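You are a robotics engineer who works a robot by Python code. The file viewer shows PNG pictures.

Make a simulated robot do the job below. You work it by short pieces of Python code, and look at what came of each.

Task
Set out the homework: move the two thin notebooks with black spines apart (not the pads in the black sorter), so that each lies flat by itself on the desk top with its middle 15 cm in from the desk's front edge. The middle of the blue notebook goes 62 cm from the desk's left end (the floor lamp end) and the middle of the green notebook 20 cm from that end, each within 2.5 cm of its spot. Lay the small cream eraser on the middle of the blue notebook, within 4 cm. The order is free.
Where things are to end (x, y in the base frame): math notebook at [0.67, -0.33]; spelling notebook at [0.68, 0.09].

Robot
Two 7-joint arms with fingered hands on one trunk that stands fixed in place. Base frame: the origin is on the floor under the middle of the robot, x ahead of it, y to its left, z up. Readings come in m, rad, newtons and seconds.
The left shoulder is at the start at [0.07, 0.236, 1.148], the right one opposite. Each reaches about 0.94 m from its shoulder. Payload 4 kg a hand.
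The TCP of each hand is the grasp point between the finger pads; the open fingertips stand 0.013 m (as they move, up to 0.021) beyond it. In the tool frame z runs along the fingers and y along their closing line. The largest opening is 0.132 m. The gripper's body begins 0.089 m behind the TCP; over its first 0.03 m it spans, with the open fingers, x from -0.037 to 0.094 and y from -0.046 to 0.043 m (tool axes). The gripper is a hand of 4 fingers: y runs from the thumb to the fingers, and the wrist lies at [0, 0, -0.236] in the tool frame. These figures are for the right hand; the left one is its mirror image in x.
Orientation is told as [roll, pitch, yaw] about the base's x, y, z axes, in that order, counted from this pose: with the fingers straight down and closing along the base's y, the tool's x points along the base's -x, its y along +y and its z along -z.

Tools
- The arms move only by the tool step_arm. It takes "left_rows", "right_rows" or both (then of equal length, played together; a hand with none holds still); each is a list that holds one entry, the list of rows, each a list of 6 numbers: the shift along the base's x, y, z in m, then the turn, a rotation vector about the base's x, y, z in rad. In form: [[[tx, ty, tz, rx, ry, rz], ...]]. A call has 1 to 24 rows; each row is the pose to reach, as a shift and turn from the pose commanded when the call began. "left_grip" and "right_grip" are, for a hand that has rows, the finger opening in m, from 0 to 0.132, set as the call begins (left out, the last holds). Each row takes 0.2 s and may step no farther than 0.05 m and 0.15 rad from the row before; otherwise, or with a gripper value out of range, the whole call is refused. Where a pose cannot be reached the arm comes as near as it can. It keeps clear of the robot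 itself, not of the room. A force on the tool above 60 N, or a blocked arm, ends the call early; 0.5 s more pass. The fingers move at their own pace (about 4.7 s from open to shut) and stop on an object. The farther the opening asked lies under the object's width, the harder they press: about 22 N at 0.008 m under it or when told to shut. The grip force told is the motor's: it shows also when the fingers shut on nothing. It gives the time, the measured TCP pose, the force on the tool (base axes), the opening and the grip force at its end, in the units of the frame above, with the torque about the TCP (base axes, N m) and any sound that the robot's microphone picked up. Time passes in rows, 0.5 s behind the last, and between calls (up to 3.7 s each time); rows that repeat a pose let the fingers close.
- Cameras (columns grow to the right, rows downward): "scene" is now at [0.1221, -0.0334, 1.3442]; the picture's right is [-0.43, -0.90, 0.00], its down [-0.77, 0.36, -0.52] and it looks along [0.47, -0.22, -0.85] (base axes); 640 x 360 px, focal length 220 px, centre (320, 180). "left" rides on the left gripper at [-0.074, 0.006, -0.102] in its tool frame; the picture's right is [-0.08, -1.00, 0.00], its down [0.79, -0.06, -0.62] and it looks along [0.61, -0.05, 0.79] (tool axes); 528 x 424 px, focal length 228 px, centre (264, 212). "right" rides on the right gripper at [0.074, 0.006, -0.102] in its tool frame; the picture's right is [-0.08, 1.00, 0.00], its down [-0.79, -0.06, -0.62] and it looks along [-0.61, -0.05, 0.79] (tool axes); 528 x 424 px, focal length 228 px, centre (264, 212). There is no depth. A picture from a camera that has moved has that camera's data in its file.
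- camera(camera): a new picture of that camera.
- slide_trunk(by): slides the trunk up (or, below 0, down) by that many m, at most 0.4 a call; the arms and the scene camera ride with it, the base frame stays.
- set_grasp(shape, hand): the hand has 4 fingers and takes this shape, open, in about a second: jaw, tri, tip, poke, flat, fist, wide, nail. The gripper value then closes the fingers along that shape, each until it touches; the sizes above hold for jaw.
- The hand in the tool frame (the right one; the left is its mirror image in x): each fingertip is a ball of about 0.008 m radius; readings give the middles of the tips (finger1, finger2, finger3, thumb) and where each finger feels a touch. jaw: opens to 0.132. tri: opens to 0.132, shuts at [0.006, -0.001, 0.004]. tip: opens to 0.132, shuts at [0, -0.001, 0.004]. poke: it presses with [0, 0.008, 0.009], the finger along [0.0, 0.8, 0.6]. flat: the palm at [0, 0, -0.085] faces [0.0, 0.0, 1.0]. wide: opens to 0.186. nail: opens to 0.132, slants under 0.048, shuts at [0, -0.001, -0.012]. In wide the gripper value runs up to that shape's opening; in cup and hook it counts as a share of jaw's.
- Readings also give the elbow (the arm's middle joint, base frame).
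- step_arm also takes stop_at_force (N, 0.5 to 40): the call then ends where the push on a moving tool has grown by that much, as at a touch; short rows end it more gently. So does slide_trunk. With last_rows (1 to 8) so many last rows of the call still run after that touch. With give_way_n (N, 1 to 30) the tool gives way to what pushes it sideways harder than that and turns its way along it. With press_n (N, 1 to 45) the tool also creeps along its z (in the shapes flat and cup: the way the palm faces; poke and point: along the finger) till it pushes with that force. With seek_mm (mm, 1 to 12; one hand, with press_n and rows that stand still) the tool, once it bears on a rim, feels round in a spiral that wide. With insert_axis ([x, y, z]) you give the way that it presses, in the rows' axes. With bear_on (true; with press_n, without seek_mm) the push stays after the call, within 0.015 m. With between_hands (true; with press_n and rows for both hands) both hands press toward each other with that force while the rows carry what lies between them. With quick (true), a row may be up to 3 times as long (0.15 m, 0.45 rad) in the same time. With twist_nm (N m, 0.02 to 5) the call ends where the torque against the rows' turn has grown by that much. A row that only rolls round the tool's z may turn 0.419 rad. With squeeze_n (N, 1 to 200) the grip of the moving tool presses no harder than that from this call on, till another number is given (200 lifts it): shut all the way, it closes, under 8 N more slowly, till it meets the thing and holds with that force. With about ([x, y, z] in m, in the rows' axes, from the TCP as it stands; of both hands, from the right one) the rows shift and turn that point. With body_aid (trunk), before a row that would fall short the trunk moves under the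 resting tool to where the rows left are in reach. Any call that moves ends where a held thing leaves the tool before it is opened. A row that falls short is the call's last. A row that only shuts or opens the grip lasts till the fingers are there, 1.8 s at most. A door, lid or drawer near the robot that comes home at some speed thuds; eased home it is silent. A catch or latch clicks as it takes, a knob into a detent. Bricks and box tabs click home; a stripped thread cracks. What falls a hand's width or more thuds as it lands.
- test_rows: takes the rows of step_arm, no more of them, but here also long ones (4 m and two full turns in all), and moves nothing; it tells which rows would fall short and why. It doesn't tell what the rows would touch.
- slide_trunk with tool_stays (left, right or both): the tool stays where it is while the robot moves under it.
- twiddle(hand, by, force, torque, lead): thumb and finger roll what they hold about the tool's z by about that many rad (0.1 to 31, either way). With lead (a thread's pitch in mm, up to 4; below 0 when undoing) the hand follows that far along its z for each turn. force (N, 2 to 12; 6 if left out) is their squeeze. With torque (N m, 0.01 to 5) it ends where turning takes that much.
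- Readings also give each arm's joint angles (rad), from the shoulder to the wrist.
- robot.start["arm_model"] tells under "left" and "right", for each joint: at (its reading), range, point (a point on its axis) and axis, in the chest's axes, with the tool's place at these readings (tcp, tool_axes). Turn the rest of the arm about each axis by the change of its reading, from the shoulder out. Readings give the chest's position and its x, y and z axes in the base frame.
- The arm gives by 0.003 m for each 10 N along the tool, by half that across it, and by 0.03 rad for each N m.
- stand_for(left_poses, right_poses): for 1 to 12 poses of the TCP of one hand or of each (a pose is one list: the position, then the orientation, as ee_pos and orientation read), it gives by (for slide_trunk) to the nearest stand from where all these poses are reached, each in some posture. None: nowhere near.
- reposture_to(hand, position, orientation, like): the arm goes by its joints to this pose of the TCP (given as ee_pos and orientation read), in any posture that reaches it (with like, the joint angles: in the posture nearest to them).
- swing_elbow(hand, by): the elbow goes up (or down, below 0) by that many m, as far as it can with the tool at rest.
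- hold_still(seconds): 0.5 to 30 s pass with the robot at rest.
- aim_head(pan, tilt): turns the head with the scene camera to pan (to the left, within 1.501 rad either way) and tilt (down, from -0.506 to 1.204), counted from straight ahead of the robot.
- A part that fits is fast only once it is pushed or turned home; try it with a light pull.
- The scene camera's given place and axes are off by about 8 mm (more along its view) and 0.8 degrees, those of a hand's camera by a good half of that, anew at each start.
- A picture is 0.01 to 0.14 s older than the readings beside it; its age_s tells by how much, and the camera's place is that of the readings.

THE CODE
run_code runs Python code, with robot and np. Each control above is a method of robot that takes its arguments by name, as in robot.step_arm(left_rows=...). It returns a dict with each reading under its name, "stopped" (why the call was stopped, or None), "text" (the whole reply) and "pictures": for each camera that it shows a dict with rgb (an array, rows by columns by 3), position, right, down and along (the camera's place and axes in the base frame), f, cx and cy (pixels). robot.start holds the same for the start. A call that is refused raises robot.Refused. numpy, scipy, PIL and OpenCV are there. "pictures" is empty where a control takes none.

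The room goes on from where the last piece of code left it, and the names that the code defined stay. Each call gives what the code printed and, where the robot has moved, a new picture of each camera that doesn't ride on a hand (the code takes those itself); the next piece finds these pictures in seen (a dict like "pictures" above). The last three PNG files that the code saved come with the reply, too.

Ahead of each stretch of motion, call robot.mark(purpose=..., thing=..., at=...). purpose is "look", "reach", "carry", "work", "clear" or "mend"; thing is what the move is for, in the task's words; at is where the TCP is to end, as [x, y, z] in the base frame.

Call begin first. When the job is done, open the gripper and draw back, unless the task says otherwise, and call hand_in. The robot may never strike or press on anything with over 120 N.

Request:
begin()

```text
The code runs in /workdir/runs/start0.
clock: 0.0
left_ee_pos: [0.5706, 0.0397, 0.9492]
left_orientation: [0.0, 0.001, 0.0]
left_contact_force: [-0.2, -0.2, 0.2]
left_ft_torque: [0.02, 0.0, 0.0]
left_opening: 0.1318
left_grip_force: 0.1
left_shape: jaw
left_fingertips: [[-0.0233, 0.0741, 0.0047], [0.0004, 0.0741, 0.0057], [0.0234, 0.0734, 0.0059], [0.001, -0.076, 0.0041]]
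left_joint angles: [1.953, 0.194, -1.833, 1.405, -1.45, 0.396, -1.955]
left_elbow: [0.3929, 0.273, 1.2693]
right_ee_pos: [0.5044, -0.4431, 1.0201]
right_orientation: [0.003, 0.0, 0.0]
right_contact_force: [-0.7, 0.2, 0.2]
right_ft_torque: [-0.01, 0.01, 0.02]
right_opening: 0.1318
right_grip_force: 0.0
right_shape: jaw
right_fingertips: [[0.0236, 0.074, 0.0051], [-0.0003, 0.0737, 0.0056], [-0.0226, 0.0742, 0.005], [-0.0003, -0.0753, 0.0037]]
right_joint angles: [-0.407, 2.435, 0.241, 1.709, -1.105, 0.717, 0.609]
right_elbow: [0.2052, -0.4557, 1.3845]
trunk travel left (down, up): [-0.627, 0.313]
chest position: [0.0039, -0.0008, 1.1569]
chest axes: [[1.0, -0.0002, -0.0037], [0.0002, 1.0, 0.0013], [0.0037, -0.0013, 1.0]]
head pan, tilt: [-0.44, 1.014]
at 0 s; pictures: scene
```

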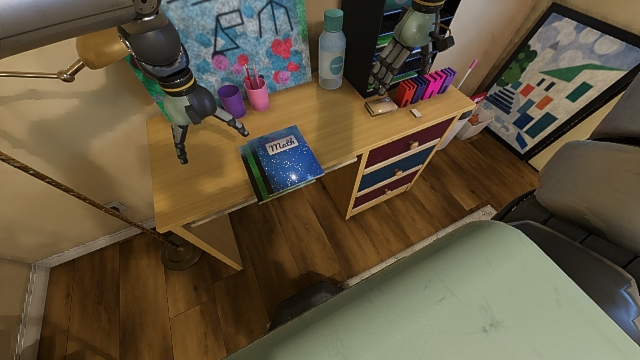

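```python
from PIL import Image
import cv2
print(robot.start.keys())
print(robot.start['arm_model'])
P={}
for c in ['scene','left','right']:
    r=robot.camera(camera=c)
    p=r['pictures'][c]; P[c]=p
    print(c,{k:v for k,v in p.items() if k!='rgb'})
    im=Image.fromarray(p['rgb']); im.resize((im.width*2,im.height*2),Image.LANCZOS).save(f'{c}.png')
```

```text
dict_keys(['stopped', 'text', 'clock', 'left_ee_pos', 'left_orientation', 'left_contact_force', 'left_ft_torque', 'left_opening', 'left_grip_force', 'left_shape', 'left_fingertips', 'left_joint angles', 'left_elbow', 'right_ee_pos', 'right_orientation', 'right_contact_force', 'right_ft_torque', 'right_opening', 'right_grip_force', 'right_shape', 'right_fingertips', 'right_joint angles', 'right_elbow', 'trunk travel left (down, up)', 'chest position', 'chest axes', 'head pan, tilt', 'pictures', 'arm_model'])
{'left': {'at': [1.95215, 0.19408, -1.83294, 1.40534, -1.45054, 0.39689, -1.95564], 'range': [[-1.15192, 2.96706], [-0.40143, 2.56563], [-2.56563, 2.56563], [0.03491, 2.51327], [-1.46608, 1.46608], [-2.00713, 2.00713], [-3.00197, 3.00197]], 'point': [[0.0658, 0.1638, -0.0087], [0.0658, 0.237, -0.0088], [0.1606, 0.2572, 0.0296], [0.3901, 0.2744, 0.1139], [0.5335, 0.0323, 0.0964], [0.5621, 0.0435, 0.0242], [0.5624, 0.0434, -0.0308]], 'axis': [[0.0, -1.0, 0.0013], [-0.3756, 0.0012, 0.9268], [-0.9094, -0.1934, -0.3683], [0.3165, 0.2531, -0.9142], [-0.8524, -0.3469, -0.3911], [-0.3752, 0.9269, -0.0045], [-0.0063, 0.0023, 1.0]], 'slides': [False, False, False, False, False, False, False], 'tcp': [0.5636, 0.043, -0.2121], 'tool_axes': [[-1.0, 0.0002, -0.0063], [0.0002, 1.0, -0.0023], [0.0063, -0.0023, -1.0]]}, 'right': {'at': [-0.40666, 2.43508, 0.24033, 1.7092, -1.10427, 0.71716, 0.60947], 'range': [[-1.15192, 2.96706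], [-0.40143, 2.56563], [-2.56563, 2.56563], [0.03491, 2.51327], [-1.46608, 1.46608], [-2.00713, 2.00713], [-3.00197, 3.00197]], 'point': [[0.0658, -0.1608, -0.0083], [0.0658, -0.234, -0.0082], [0.0969, -0.3016, 0.0648], [0.1993, -0.4535, 0.2277], [0.466, -0.3977, 0.1551], [0.4959, -0.4401, 0.0962], [0.4963, -0.4401, 0.0412]], 'axis': [[0.0, -1.0, 0.0013], [-0.9199, 0.0005, 0.3921], [0.2983, -0.6482, 0.7006], [0.0283, 0.7397, 0.6724], [0.427, -0.6171, 0.6609], [0.8199, 0.5724, 0.0048], [0.0068, -0.0014, -1.0]], 'slides': [False, False, False, False, False, False, False], 'tcp': [0.4975, -0.4404, -0.1402], 'tool_axes': [[-1.0, 0.0, -0.0068], [0.0, 1.0, -0.0014], [0.0068, -0.0014, -1.0]]}}
scene {'position': array([ 0.1221, -0.0334,  1.3442]), 'right': array([-4.265e-01, -9.045e-01,  4.000e-04]), 'down': array([-0.77  ,  0.3628, -0.5249]), 'along': array([ 0.4746, -0.2241, -0.8512]), 'f': 219.8, 'cx': 320.0, 'cy': 180.0, 'age_s': 0.025}
left {'position': array([0.6433, 0.0468, 1.0505]), 'right': array([ 0.0767, -0.997 , -0.0014]), 'down': array([-0.7842, -0.0612,  0.6174]), 'along': array([-0.6157, -0.0462, -0.7867]), 'f': 228.0, 'cx': 264.0, 'cy': 212.0, 'age_s': 0.023}
right {'position': array([ 0.4301, -0.438 ,  1.1223]), 'right': array([0.076 , 0.9971, 0.0021]), 'down': array([ 0.7851, -0.0612,  0.6163]), 'along': array([ 0.6147, -0.0452, -0.7875]), 'f': 228.0, 'cx': 264.0, 'cy': 212.0, 'age_s': 0.024}
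at 0 s; pictures: scene.png, left.png, right.png
```

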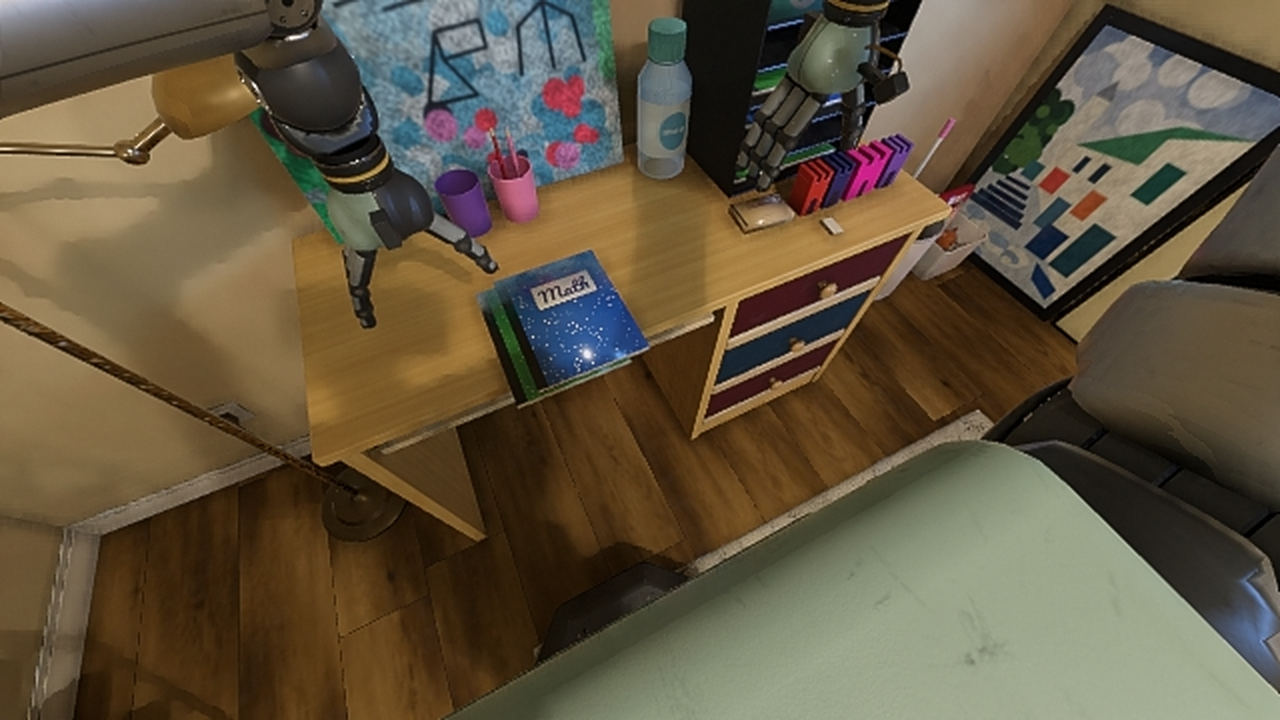

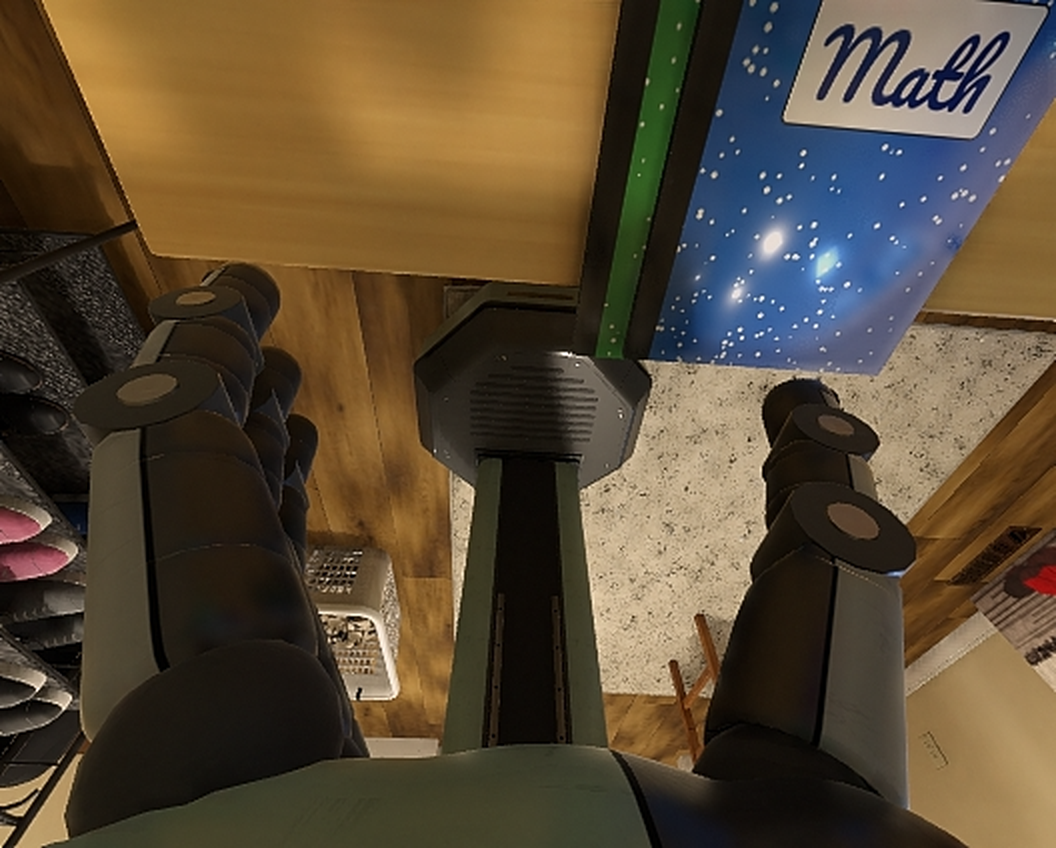

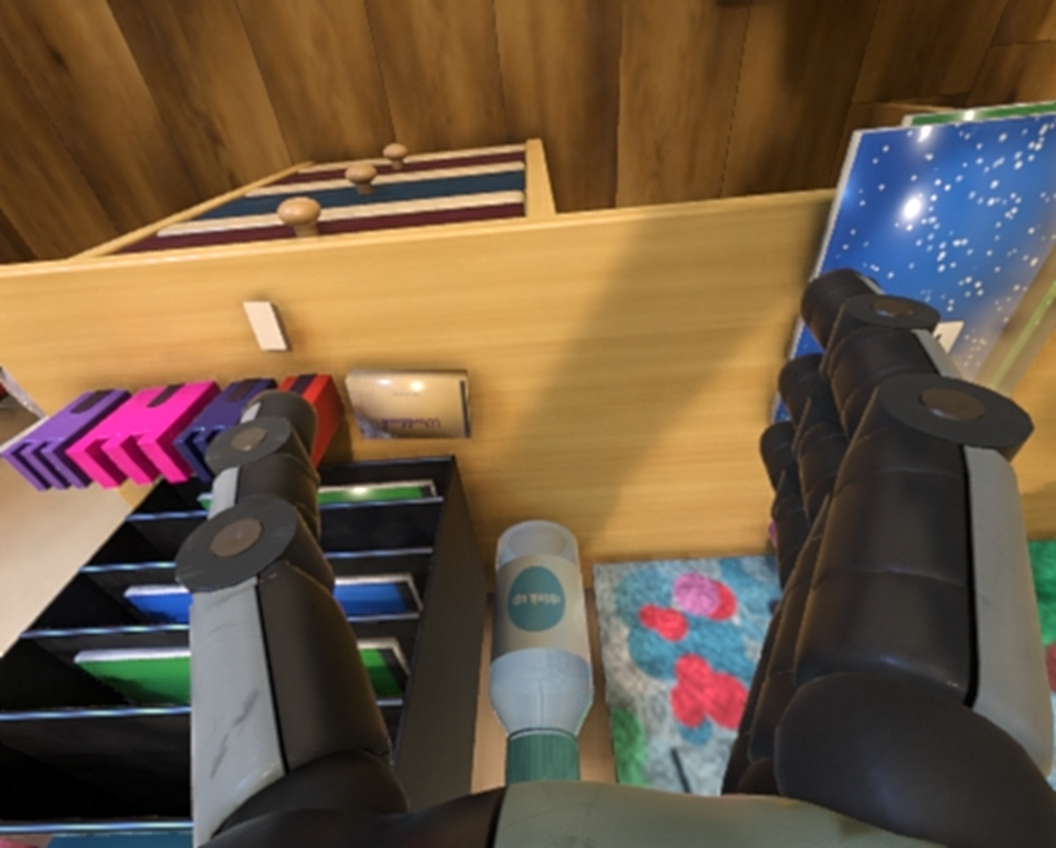

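```python
def crop(p,x0,y0,x1,y1,s,name,grid=10):
    a=p['rgb'][y0:y1,x0:x1]
    b=cv2.resize(a,None,fx=s,fy=s,interpolation=cv2.INTER_CUBIC).copy()
    for x in range((x0//grid+1)*grid,x1,grid):
        X=int((x-x0+0.5)*s); cv2.line(b,(X,0),(X,8),(255,255,0),1)
        if x%(2*grid)==0: cv2.putText(b,str(x),(X-12,20),0,0.4,(255,255,0),1)
    for y in range((y0//grid+1)*grid,y1,grid):
        Y=int((y-y0+0.5)*s); cv2.line(b,(0,Y),(8,Y),(255,255,0),1)
        if y%(2*grid)==0: cv2.putText(b,str(y),(10,Y+4),0,0.4,(255,255,0),1)
    Image.fromarray(b).save(name)
crop(P['scene'],225,110,345,215,9,'a.png')
crop(P['right'],380,35,528,225,6,'b.png')
crop(P['scene'],350,60,490,150,8,'c.png')
```

```text
at 0 s; pictures: a.png, b.png, c.png
```

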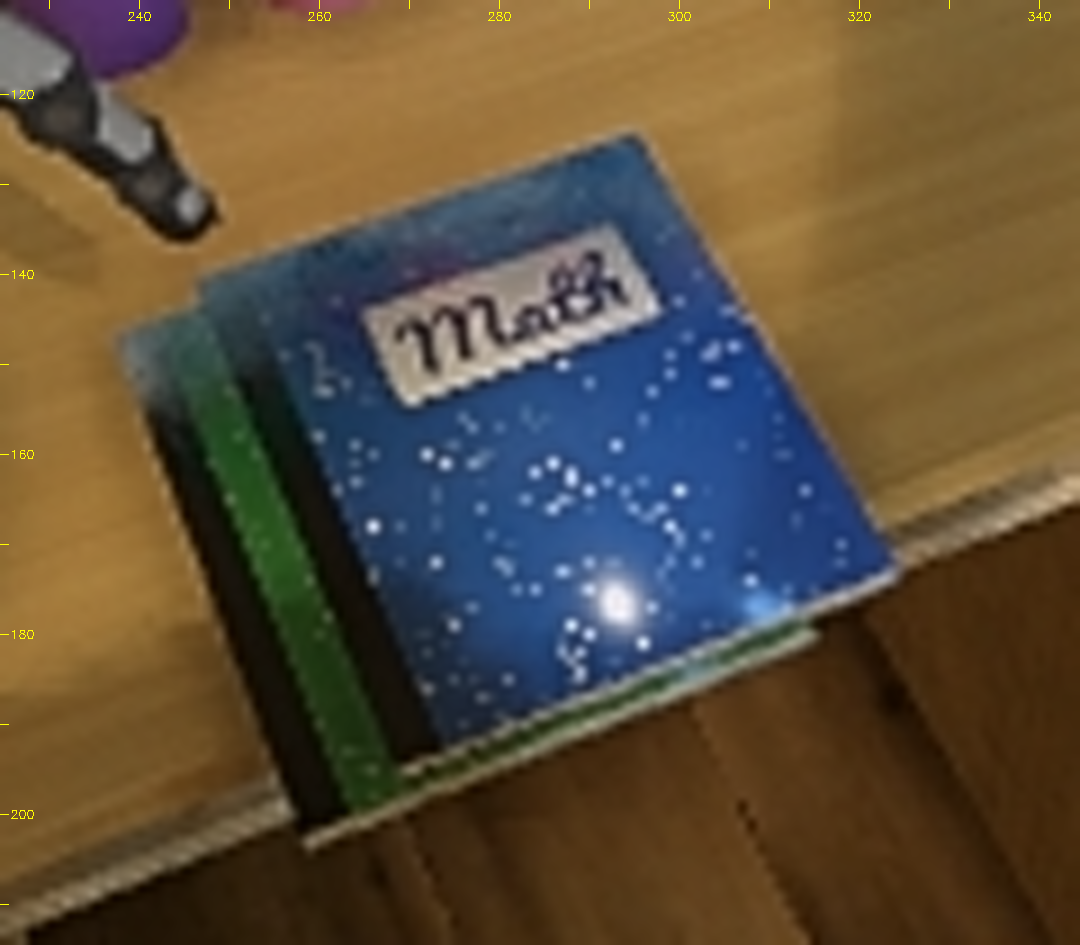

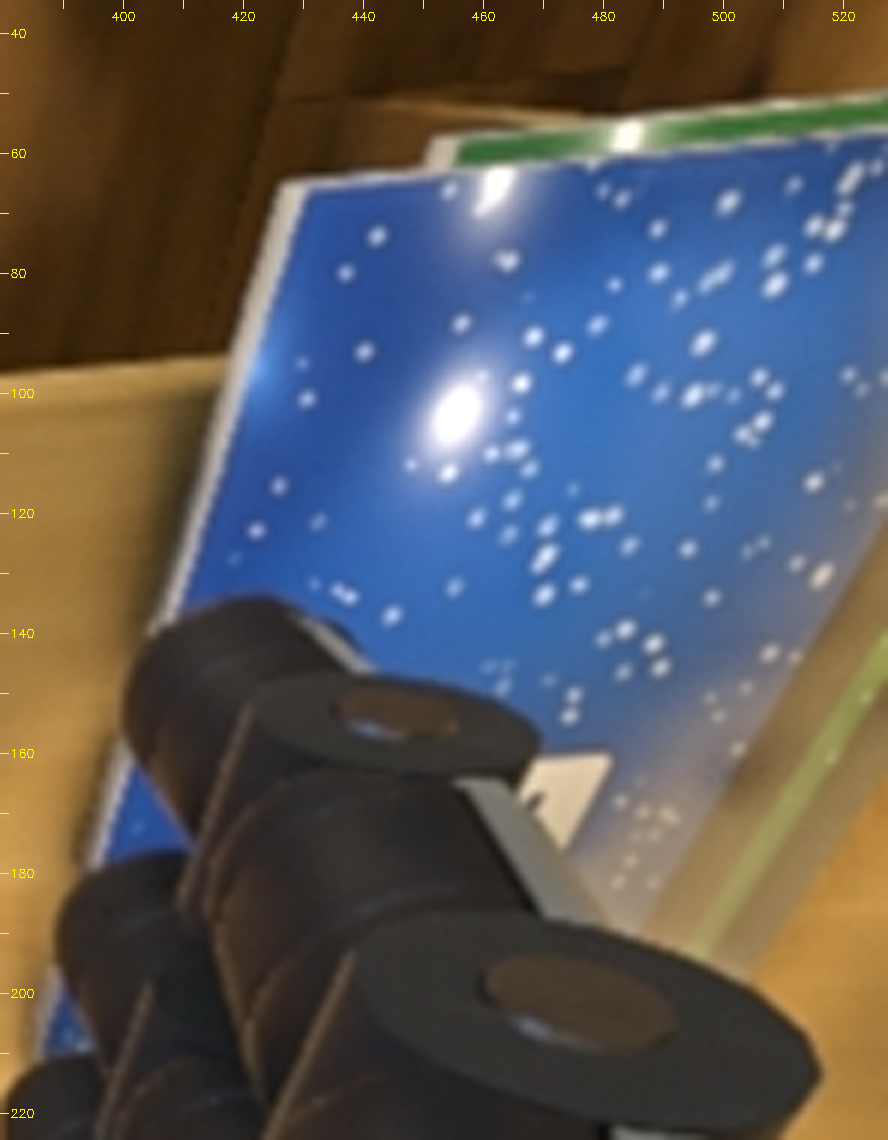

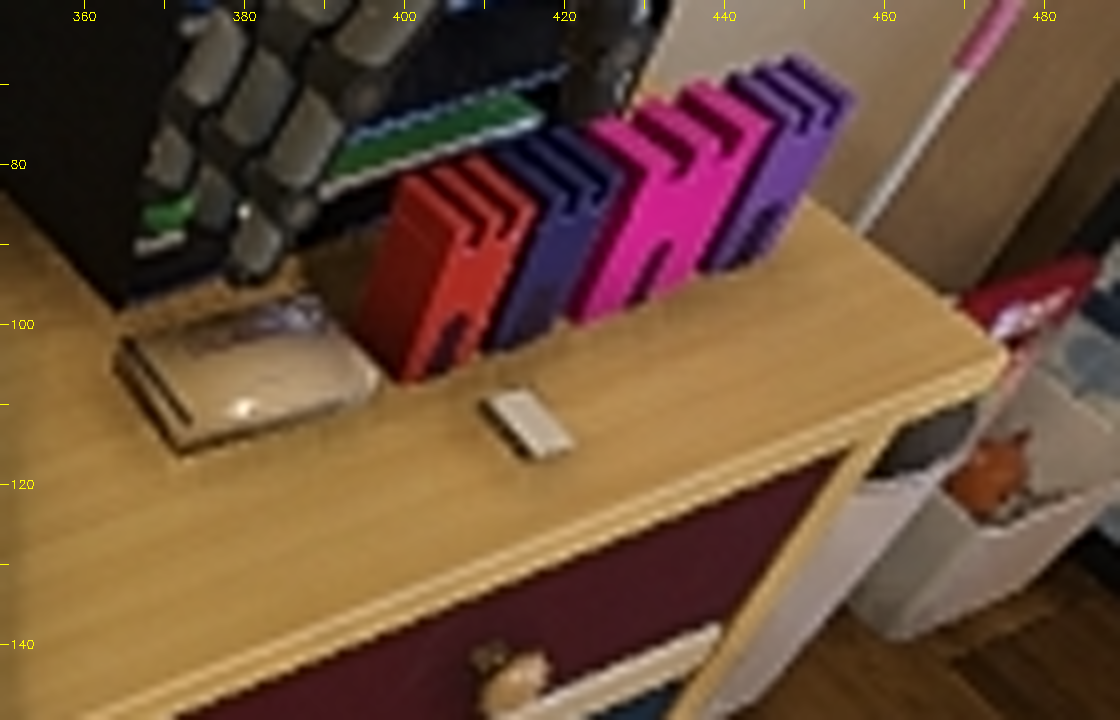

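```python
def ray(p,u,v):
    d=np.array(p['along'])+np.array(p['right'])*(u-p['cx'])/p['f']+np.array(p['down'])*(v-p['cy'])/p['f']
    return np.array(p['position']),d/np.linalg.norm(d)
def tri(*obs):
    A=np.zeros((3,3));b=np.zeros(3);R=[]
    for p,u,v in obs:
        o,d=ray(p,u,v);M=np.eye(3)-np.outer(d,d);A+=M;b+=M@o;R.append((o,M))
    x=np.linalg.solve(A,b)
    return x.round(4),[round(float(np.linalg.norm(M@(x-o))),4) for o,M in R]
def onz(p,u,v,z):
    o,d=ray(p,u,v);return (o+d*(z-o[2])/d[2]).round(4)
def proj(p,X):
    d=np.array(X)-p['position'];z=d@p['along']
    return np.array([p['cx']+p['f']*(d@p['right'])/z,p['cy']+p['f']*(d@p['down'])/z])
S,L,R=P['scene'],P['left'],P['right']
print('blue FR',tri((S,324.5,172.5),(L,439.5,187.5),(R,430.5,65.5)))
print('blue FR LR',tri((L,439.5,187.5),(R,430.5,65.5)))
print('blue FL',tri((S,268.8,195),(L,311,179.5)))
print('label FL',tri((S,270,155.5),(L,391,61.5),(R,481.5,160.5)))
print('label FL LR',tri((L,391,61.5),(R,481.5,160.5)))
print('label FR',tri((S,298.7,144.3),(L,488,70)))
print('green FR',tri((S,315,179),(R,456,58)))
print('desk FL',tri((S,156.5,230),(L,76,127)))
print('eraser',tri((S,416,112.7),(R,132.7,163)))
crop(L,270,110,528,210,4,'a.png')
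crop(R,100,120,250,230,7,'b.png')
crop(S,135,100,265,250,7,'c.png')
```

```text
blue FR (array([ 0.4787, -0.219 ,  0.7581]), [0.0101, 0.0093, 0.0037])
blue FR LR (array([ 0.4828, -0.2215,  0.7656]), [0.003, 0.003])
blue FL (array([ 0.474 , -0.0313,  0.7487]), [0.0057, 0.0057])
label FL (array([ 0.6247, -0.0822,  0.7572]), [0.013, 0.0094, 0.0068])
label FL LR (array([ 0.6281, -0.0853,  0.7672]), [0.0022, 0.0022])
label FR (array([ 0.6259, -0.1923,  0.7531]), [0.0098, 0.0098])
green FR (array([ 0.4728, -0.1773,  0.7428]), [0.0048, 0.0048])
desk FL (array([0.5178, 0.307 , 0.7207]), [0.0007, 0.0007])
eraser (array([ 0.6164, -0.7205,  0.694 ]), [0.0009, 0.0009])
at 0 s; pictures: a.png, b.png, c.png
```

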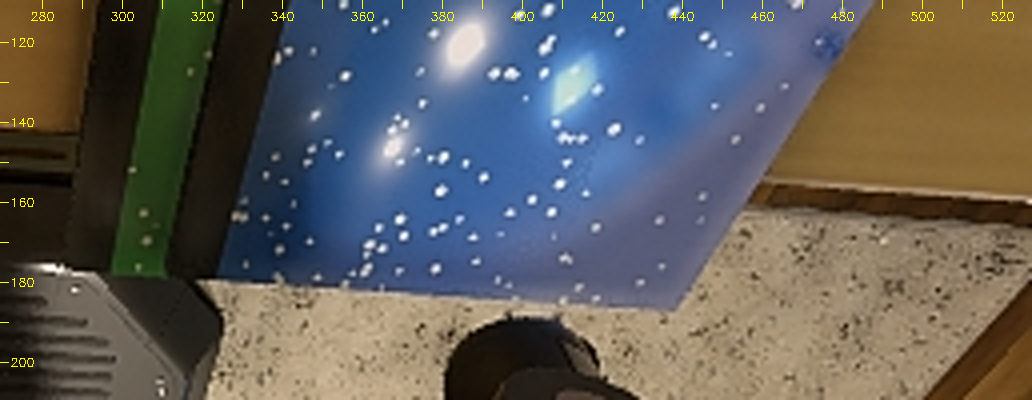

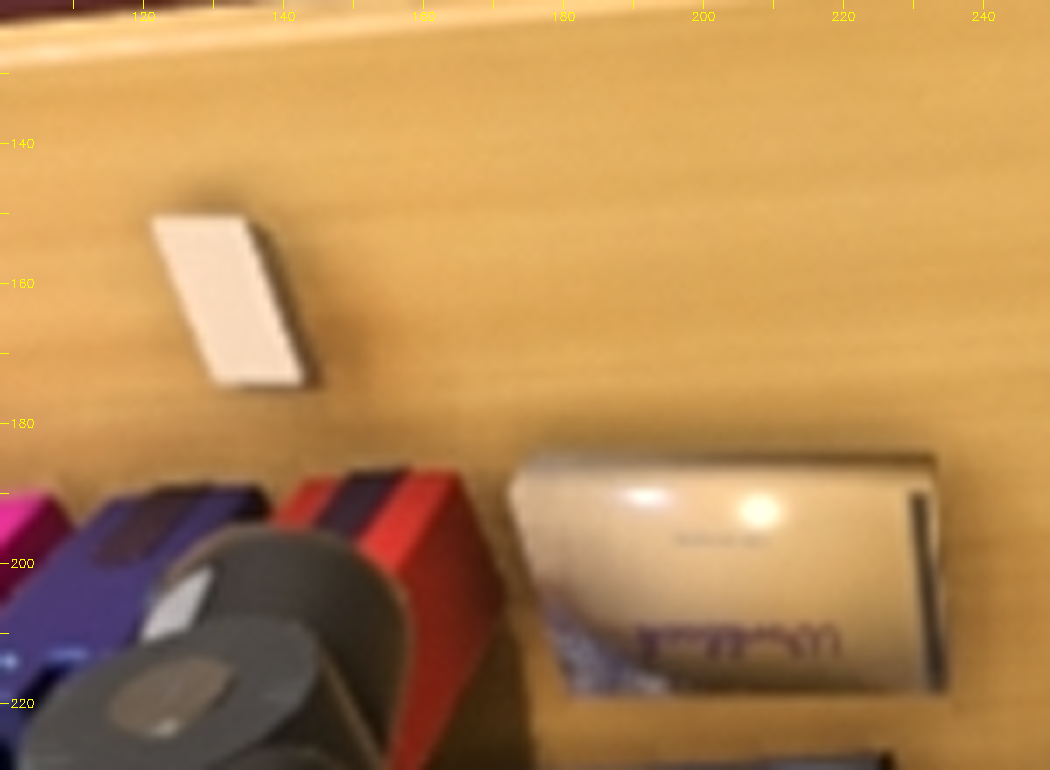

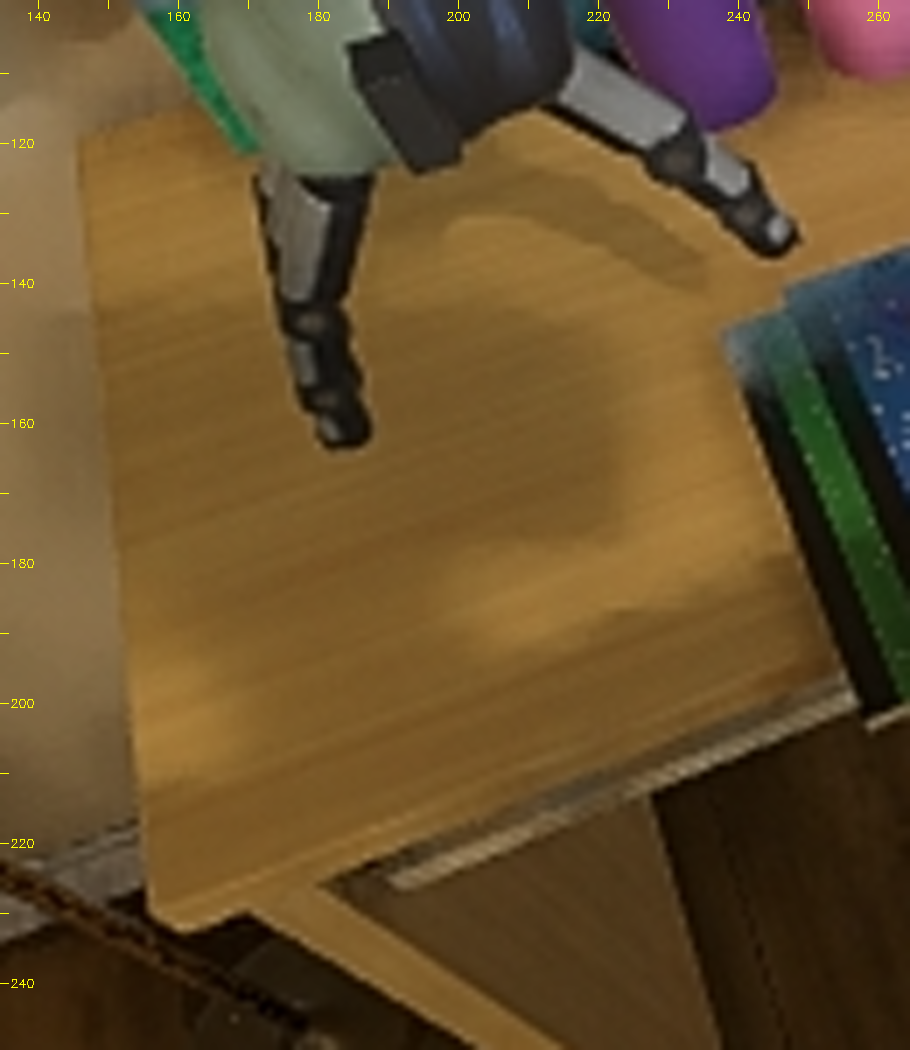

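```python
def ortho(p,z,x0,x1,y0,y1,res,name=None,marks=()):
    xs=np.arange(x1,x0,-res);ys=np.arange(y1,y0,-res)
    X,Y=np.meshgrid(xs,ys,indexing='ij')
    d=np.stack([X,Y,np.full_like(X,z)],-1)-p['position']
    w=d@p['along'];u=p['cx']+p['f']*(d@p['right'])/w;v=p['cy']+p['f']*(d@p['down'])/w
    u[w<=0]=-9
    im=cv2.remap(p['rgb'],u.astype('f4'),v.astype('f4'),cv2.INTER_CUBIC)
    if name is None: return im
    ov=im.copy()
    for x in np.arange(np.ceil(x0*20)/20,x1,0.05):
        r=int(round((x1-x)/res));cv2.line(ov,(0,r),(im.shape[1],r),(255,255,255),1)
    for y in np.arange(np.ceil(y0*20)/20,y1,0.05):
        c=int(round((y1-y)/res));cv2.line(ov,(c,0),(c,im.shape[0]),(255,255,255),1)
    im=cv2.addWeighted(im,0.75,ov,0.25,0)
    for x in np.arange(np.ceil(x0*20)/20,x1,0.05): cv2.putText(im,'%.2f'%x,(2,int((x1-x)/res)+4),0,0.4,(255,255,0),1)
    for y in np.arange(np.ceil(y0*20)/20,y1,0.05): cv2.putText(im,'%.2f'%y,(int((y1-y)/res)-16,12),0,0.35,(255,255,0),1)
    for m in marks: cv2.drawMarker(im,(int(round((y1-m[1])/res)),int(round((x1-m[0])/res))),(255,0,0),0,14,2)
    Image.fromarray(im).save(name)
for p,n in ((S,'a.png'),(L,'b.png'),(R,'c.png')):
    ortho(p,0.755,0.42,1.05,-0.95,0.36,0.001,n,[(0.67,-0.33),(0.68,0.09)])
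```

```text
at 0 s; pictures: a.png, b.png, c.png
```

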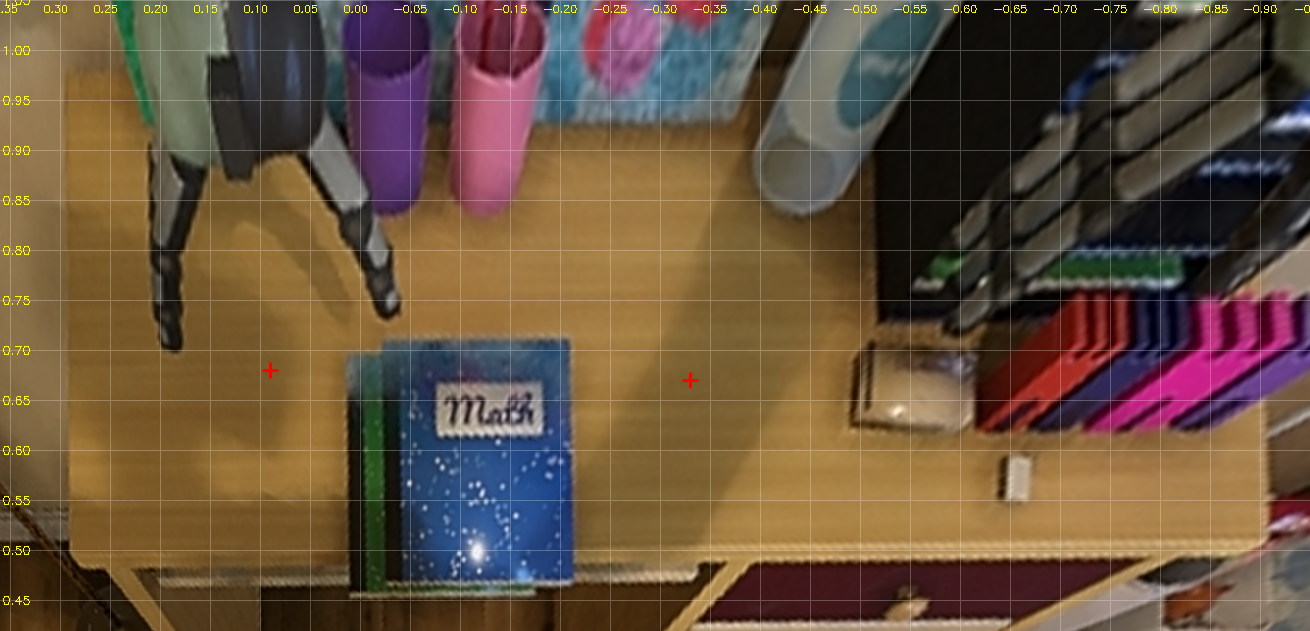

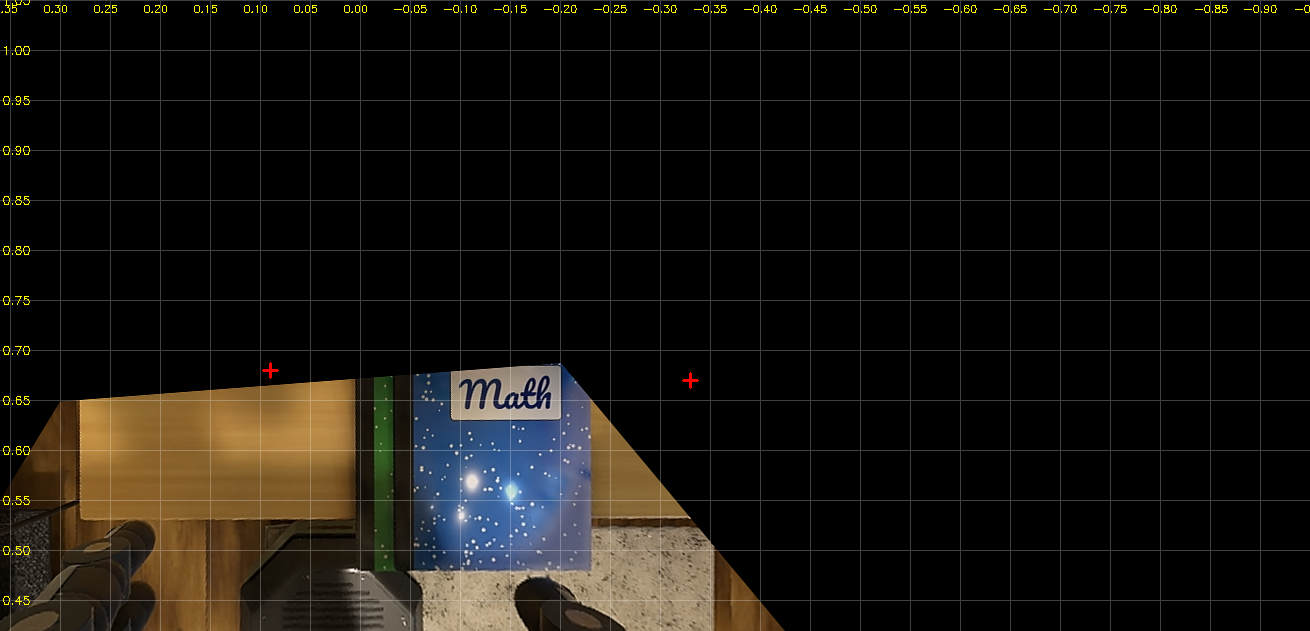

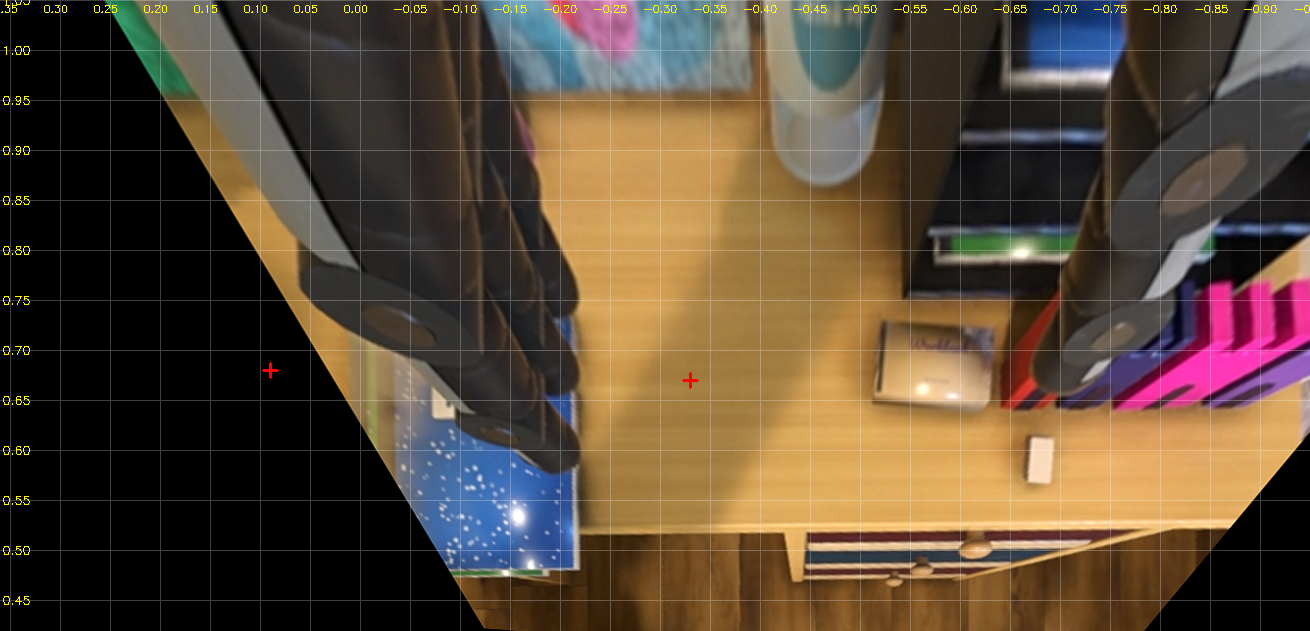

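```python
robot.mark(purpose="look",thing="floor lamp and the desk's left end",at=list(robot.start['left_ee_pos']))
r=robot.aim_head(pan=0.15,tilt=0.72)
print(r['text'])
S2=robot.camera(camera='scene')['pictures']['scene']
print({k:v for k,v in S2.items() if k!='rgb'})
crop(S2,0,0,640,360,2,'a.png',20)
crop(S,0,0,200,140,5,'b.png')
print(onz(S,180,250,0.03))
```

```text
clock: 1.4
left_ee_pos: [0.5707, 0.0397, 0.9496]
left_orientation: [0.002, 0.001, 0.0]
left_contact_force: [-0.1, 0.3, 0.3]
left_ft_torque: [-0.02, 0.01, 0.02]
left_opening: 0.1318
left_grip_force: 0.2
left_shape: jaw
left_fingertips: [[-0.0233, 0.0741, 0.0047], [0.0004, 0.0741, 0.0057], [0.0234, 0.0734, 0.0059], [0.001, -0.076, 0.0041]]
left_joint angles: [1.953, 0.192, -1.834, 1.403, -1.452, 0.4, -1.958]
left_elbow: [0.3959, 0.2711, 1.2688]
right_ee_pos: [0.5035, -0.4425, 1.0208]
right_orientation: [0.003, 0.001, 0.0]
right_contact_force: [-0.5, -0.5, 0.3]
right_ft_torque: [-0.03, -0.02, -0.03]
right_opening: 0.1318
right_grip_force: 0.1
right_shape: jaw
right_fingertips: [[0.0236, 0.074, 0.0051], [-0.0003, 0.0737, 0.0056], [-0.0226, 0.0742, 0.005], [-0.0003, -0.0753, 0.0037]]
right_joint angles: [-0.407, 2.435, 0.241, 1.709, -1.105, 0.719, 0.611]
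right_elbow: [0.2052, -0.4557, 1.3845]
trunk travel left (down, up): [-0.627, 0.313]
chest position: [0.004, -0.0008, 1.1569]
chest axes: [[1.0, 0.0, -0.0037], [0.0, 1.0, 0.0013], [0.0037, -0.0013, 1.0]]
head pan, tilt: [0.15, 0.723]
{'position': array([0.1459, 0.0119, 1.3686]), 'right': array([ 0.1492, -0.9888, -0.0019]), 'down': array([-0.6561, -0.0976, -0.7483]), 'along': array([ 0.7398,  0.1128, -0.6633]), 'f': 219.8, 'cx': 320.0, 'cy': 180.0, 'age_s': 0.048}
[0.7685 0.5698 0.03  ]
at 1 s; pictures: scene, a.png, b.png
```

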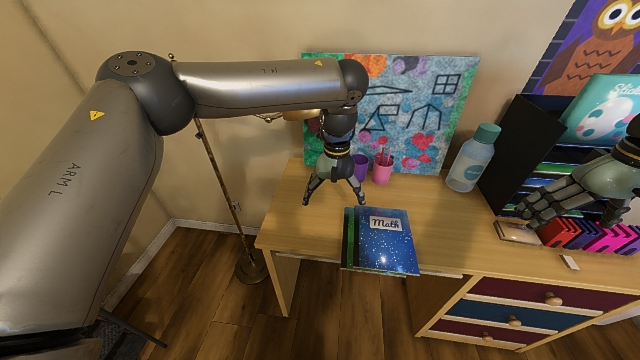

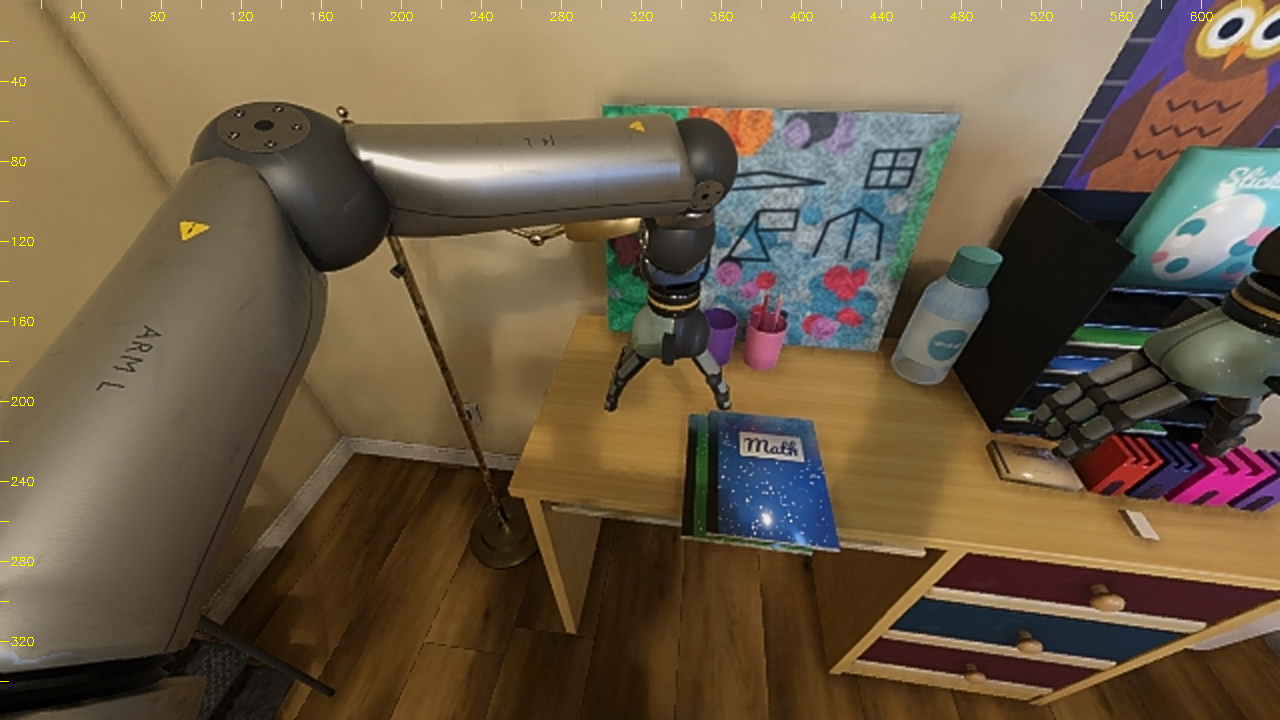

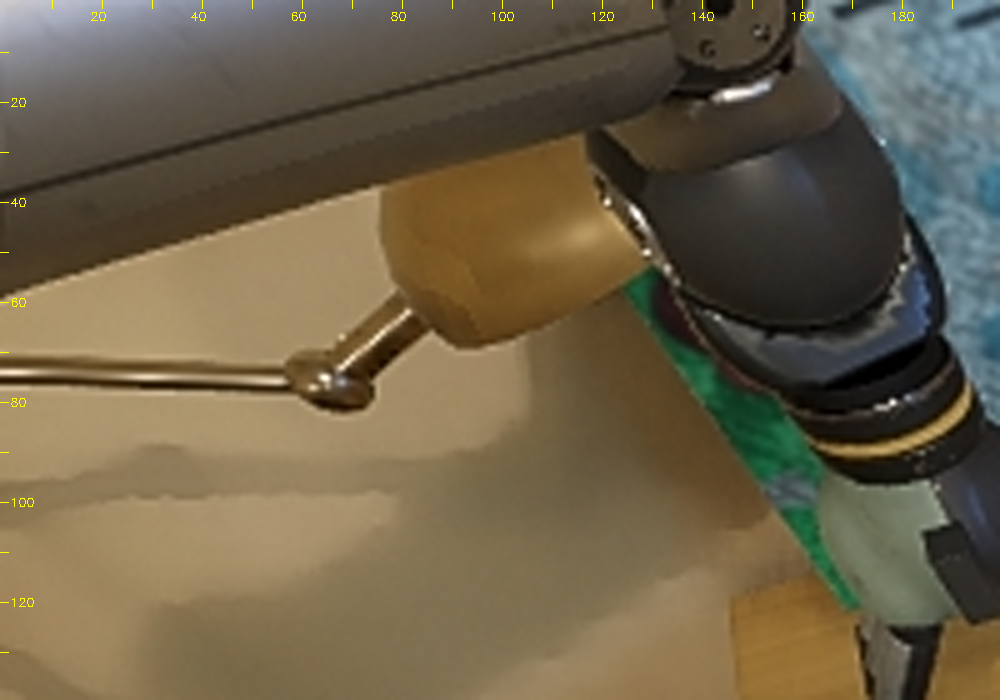

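```python
crop(S2,230,90,340,170,9,'a.png')
crop(S2,330,195,440,290,9,'b.png')
crop(S2,220,200,320,325,8,'c.png')
print(tri((S,65.5,76),(S2,267.5,119)))
print(onz(S2,251,267,0.03))
```

```text
(array([0.6938, 0.2452, 1.0863]), [0.001, 0.001])
[0.7507 0.5488 0.03  ]
at 1 s; pictures: a.png, b.png, c.png
```

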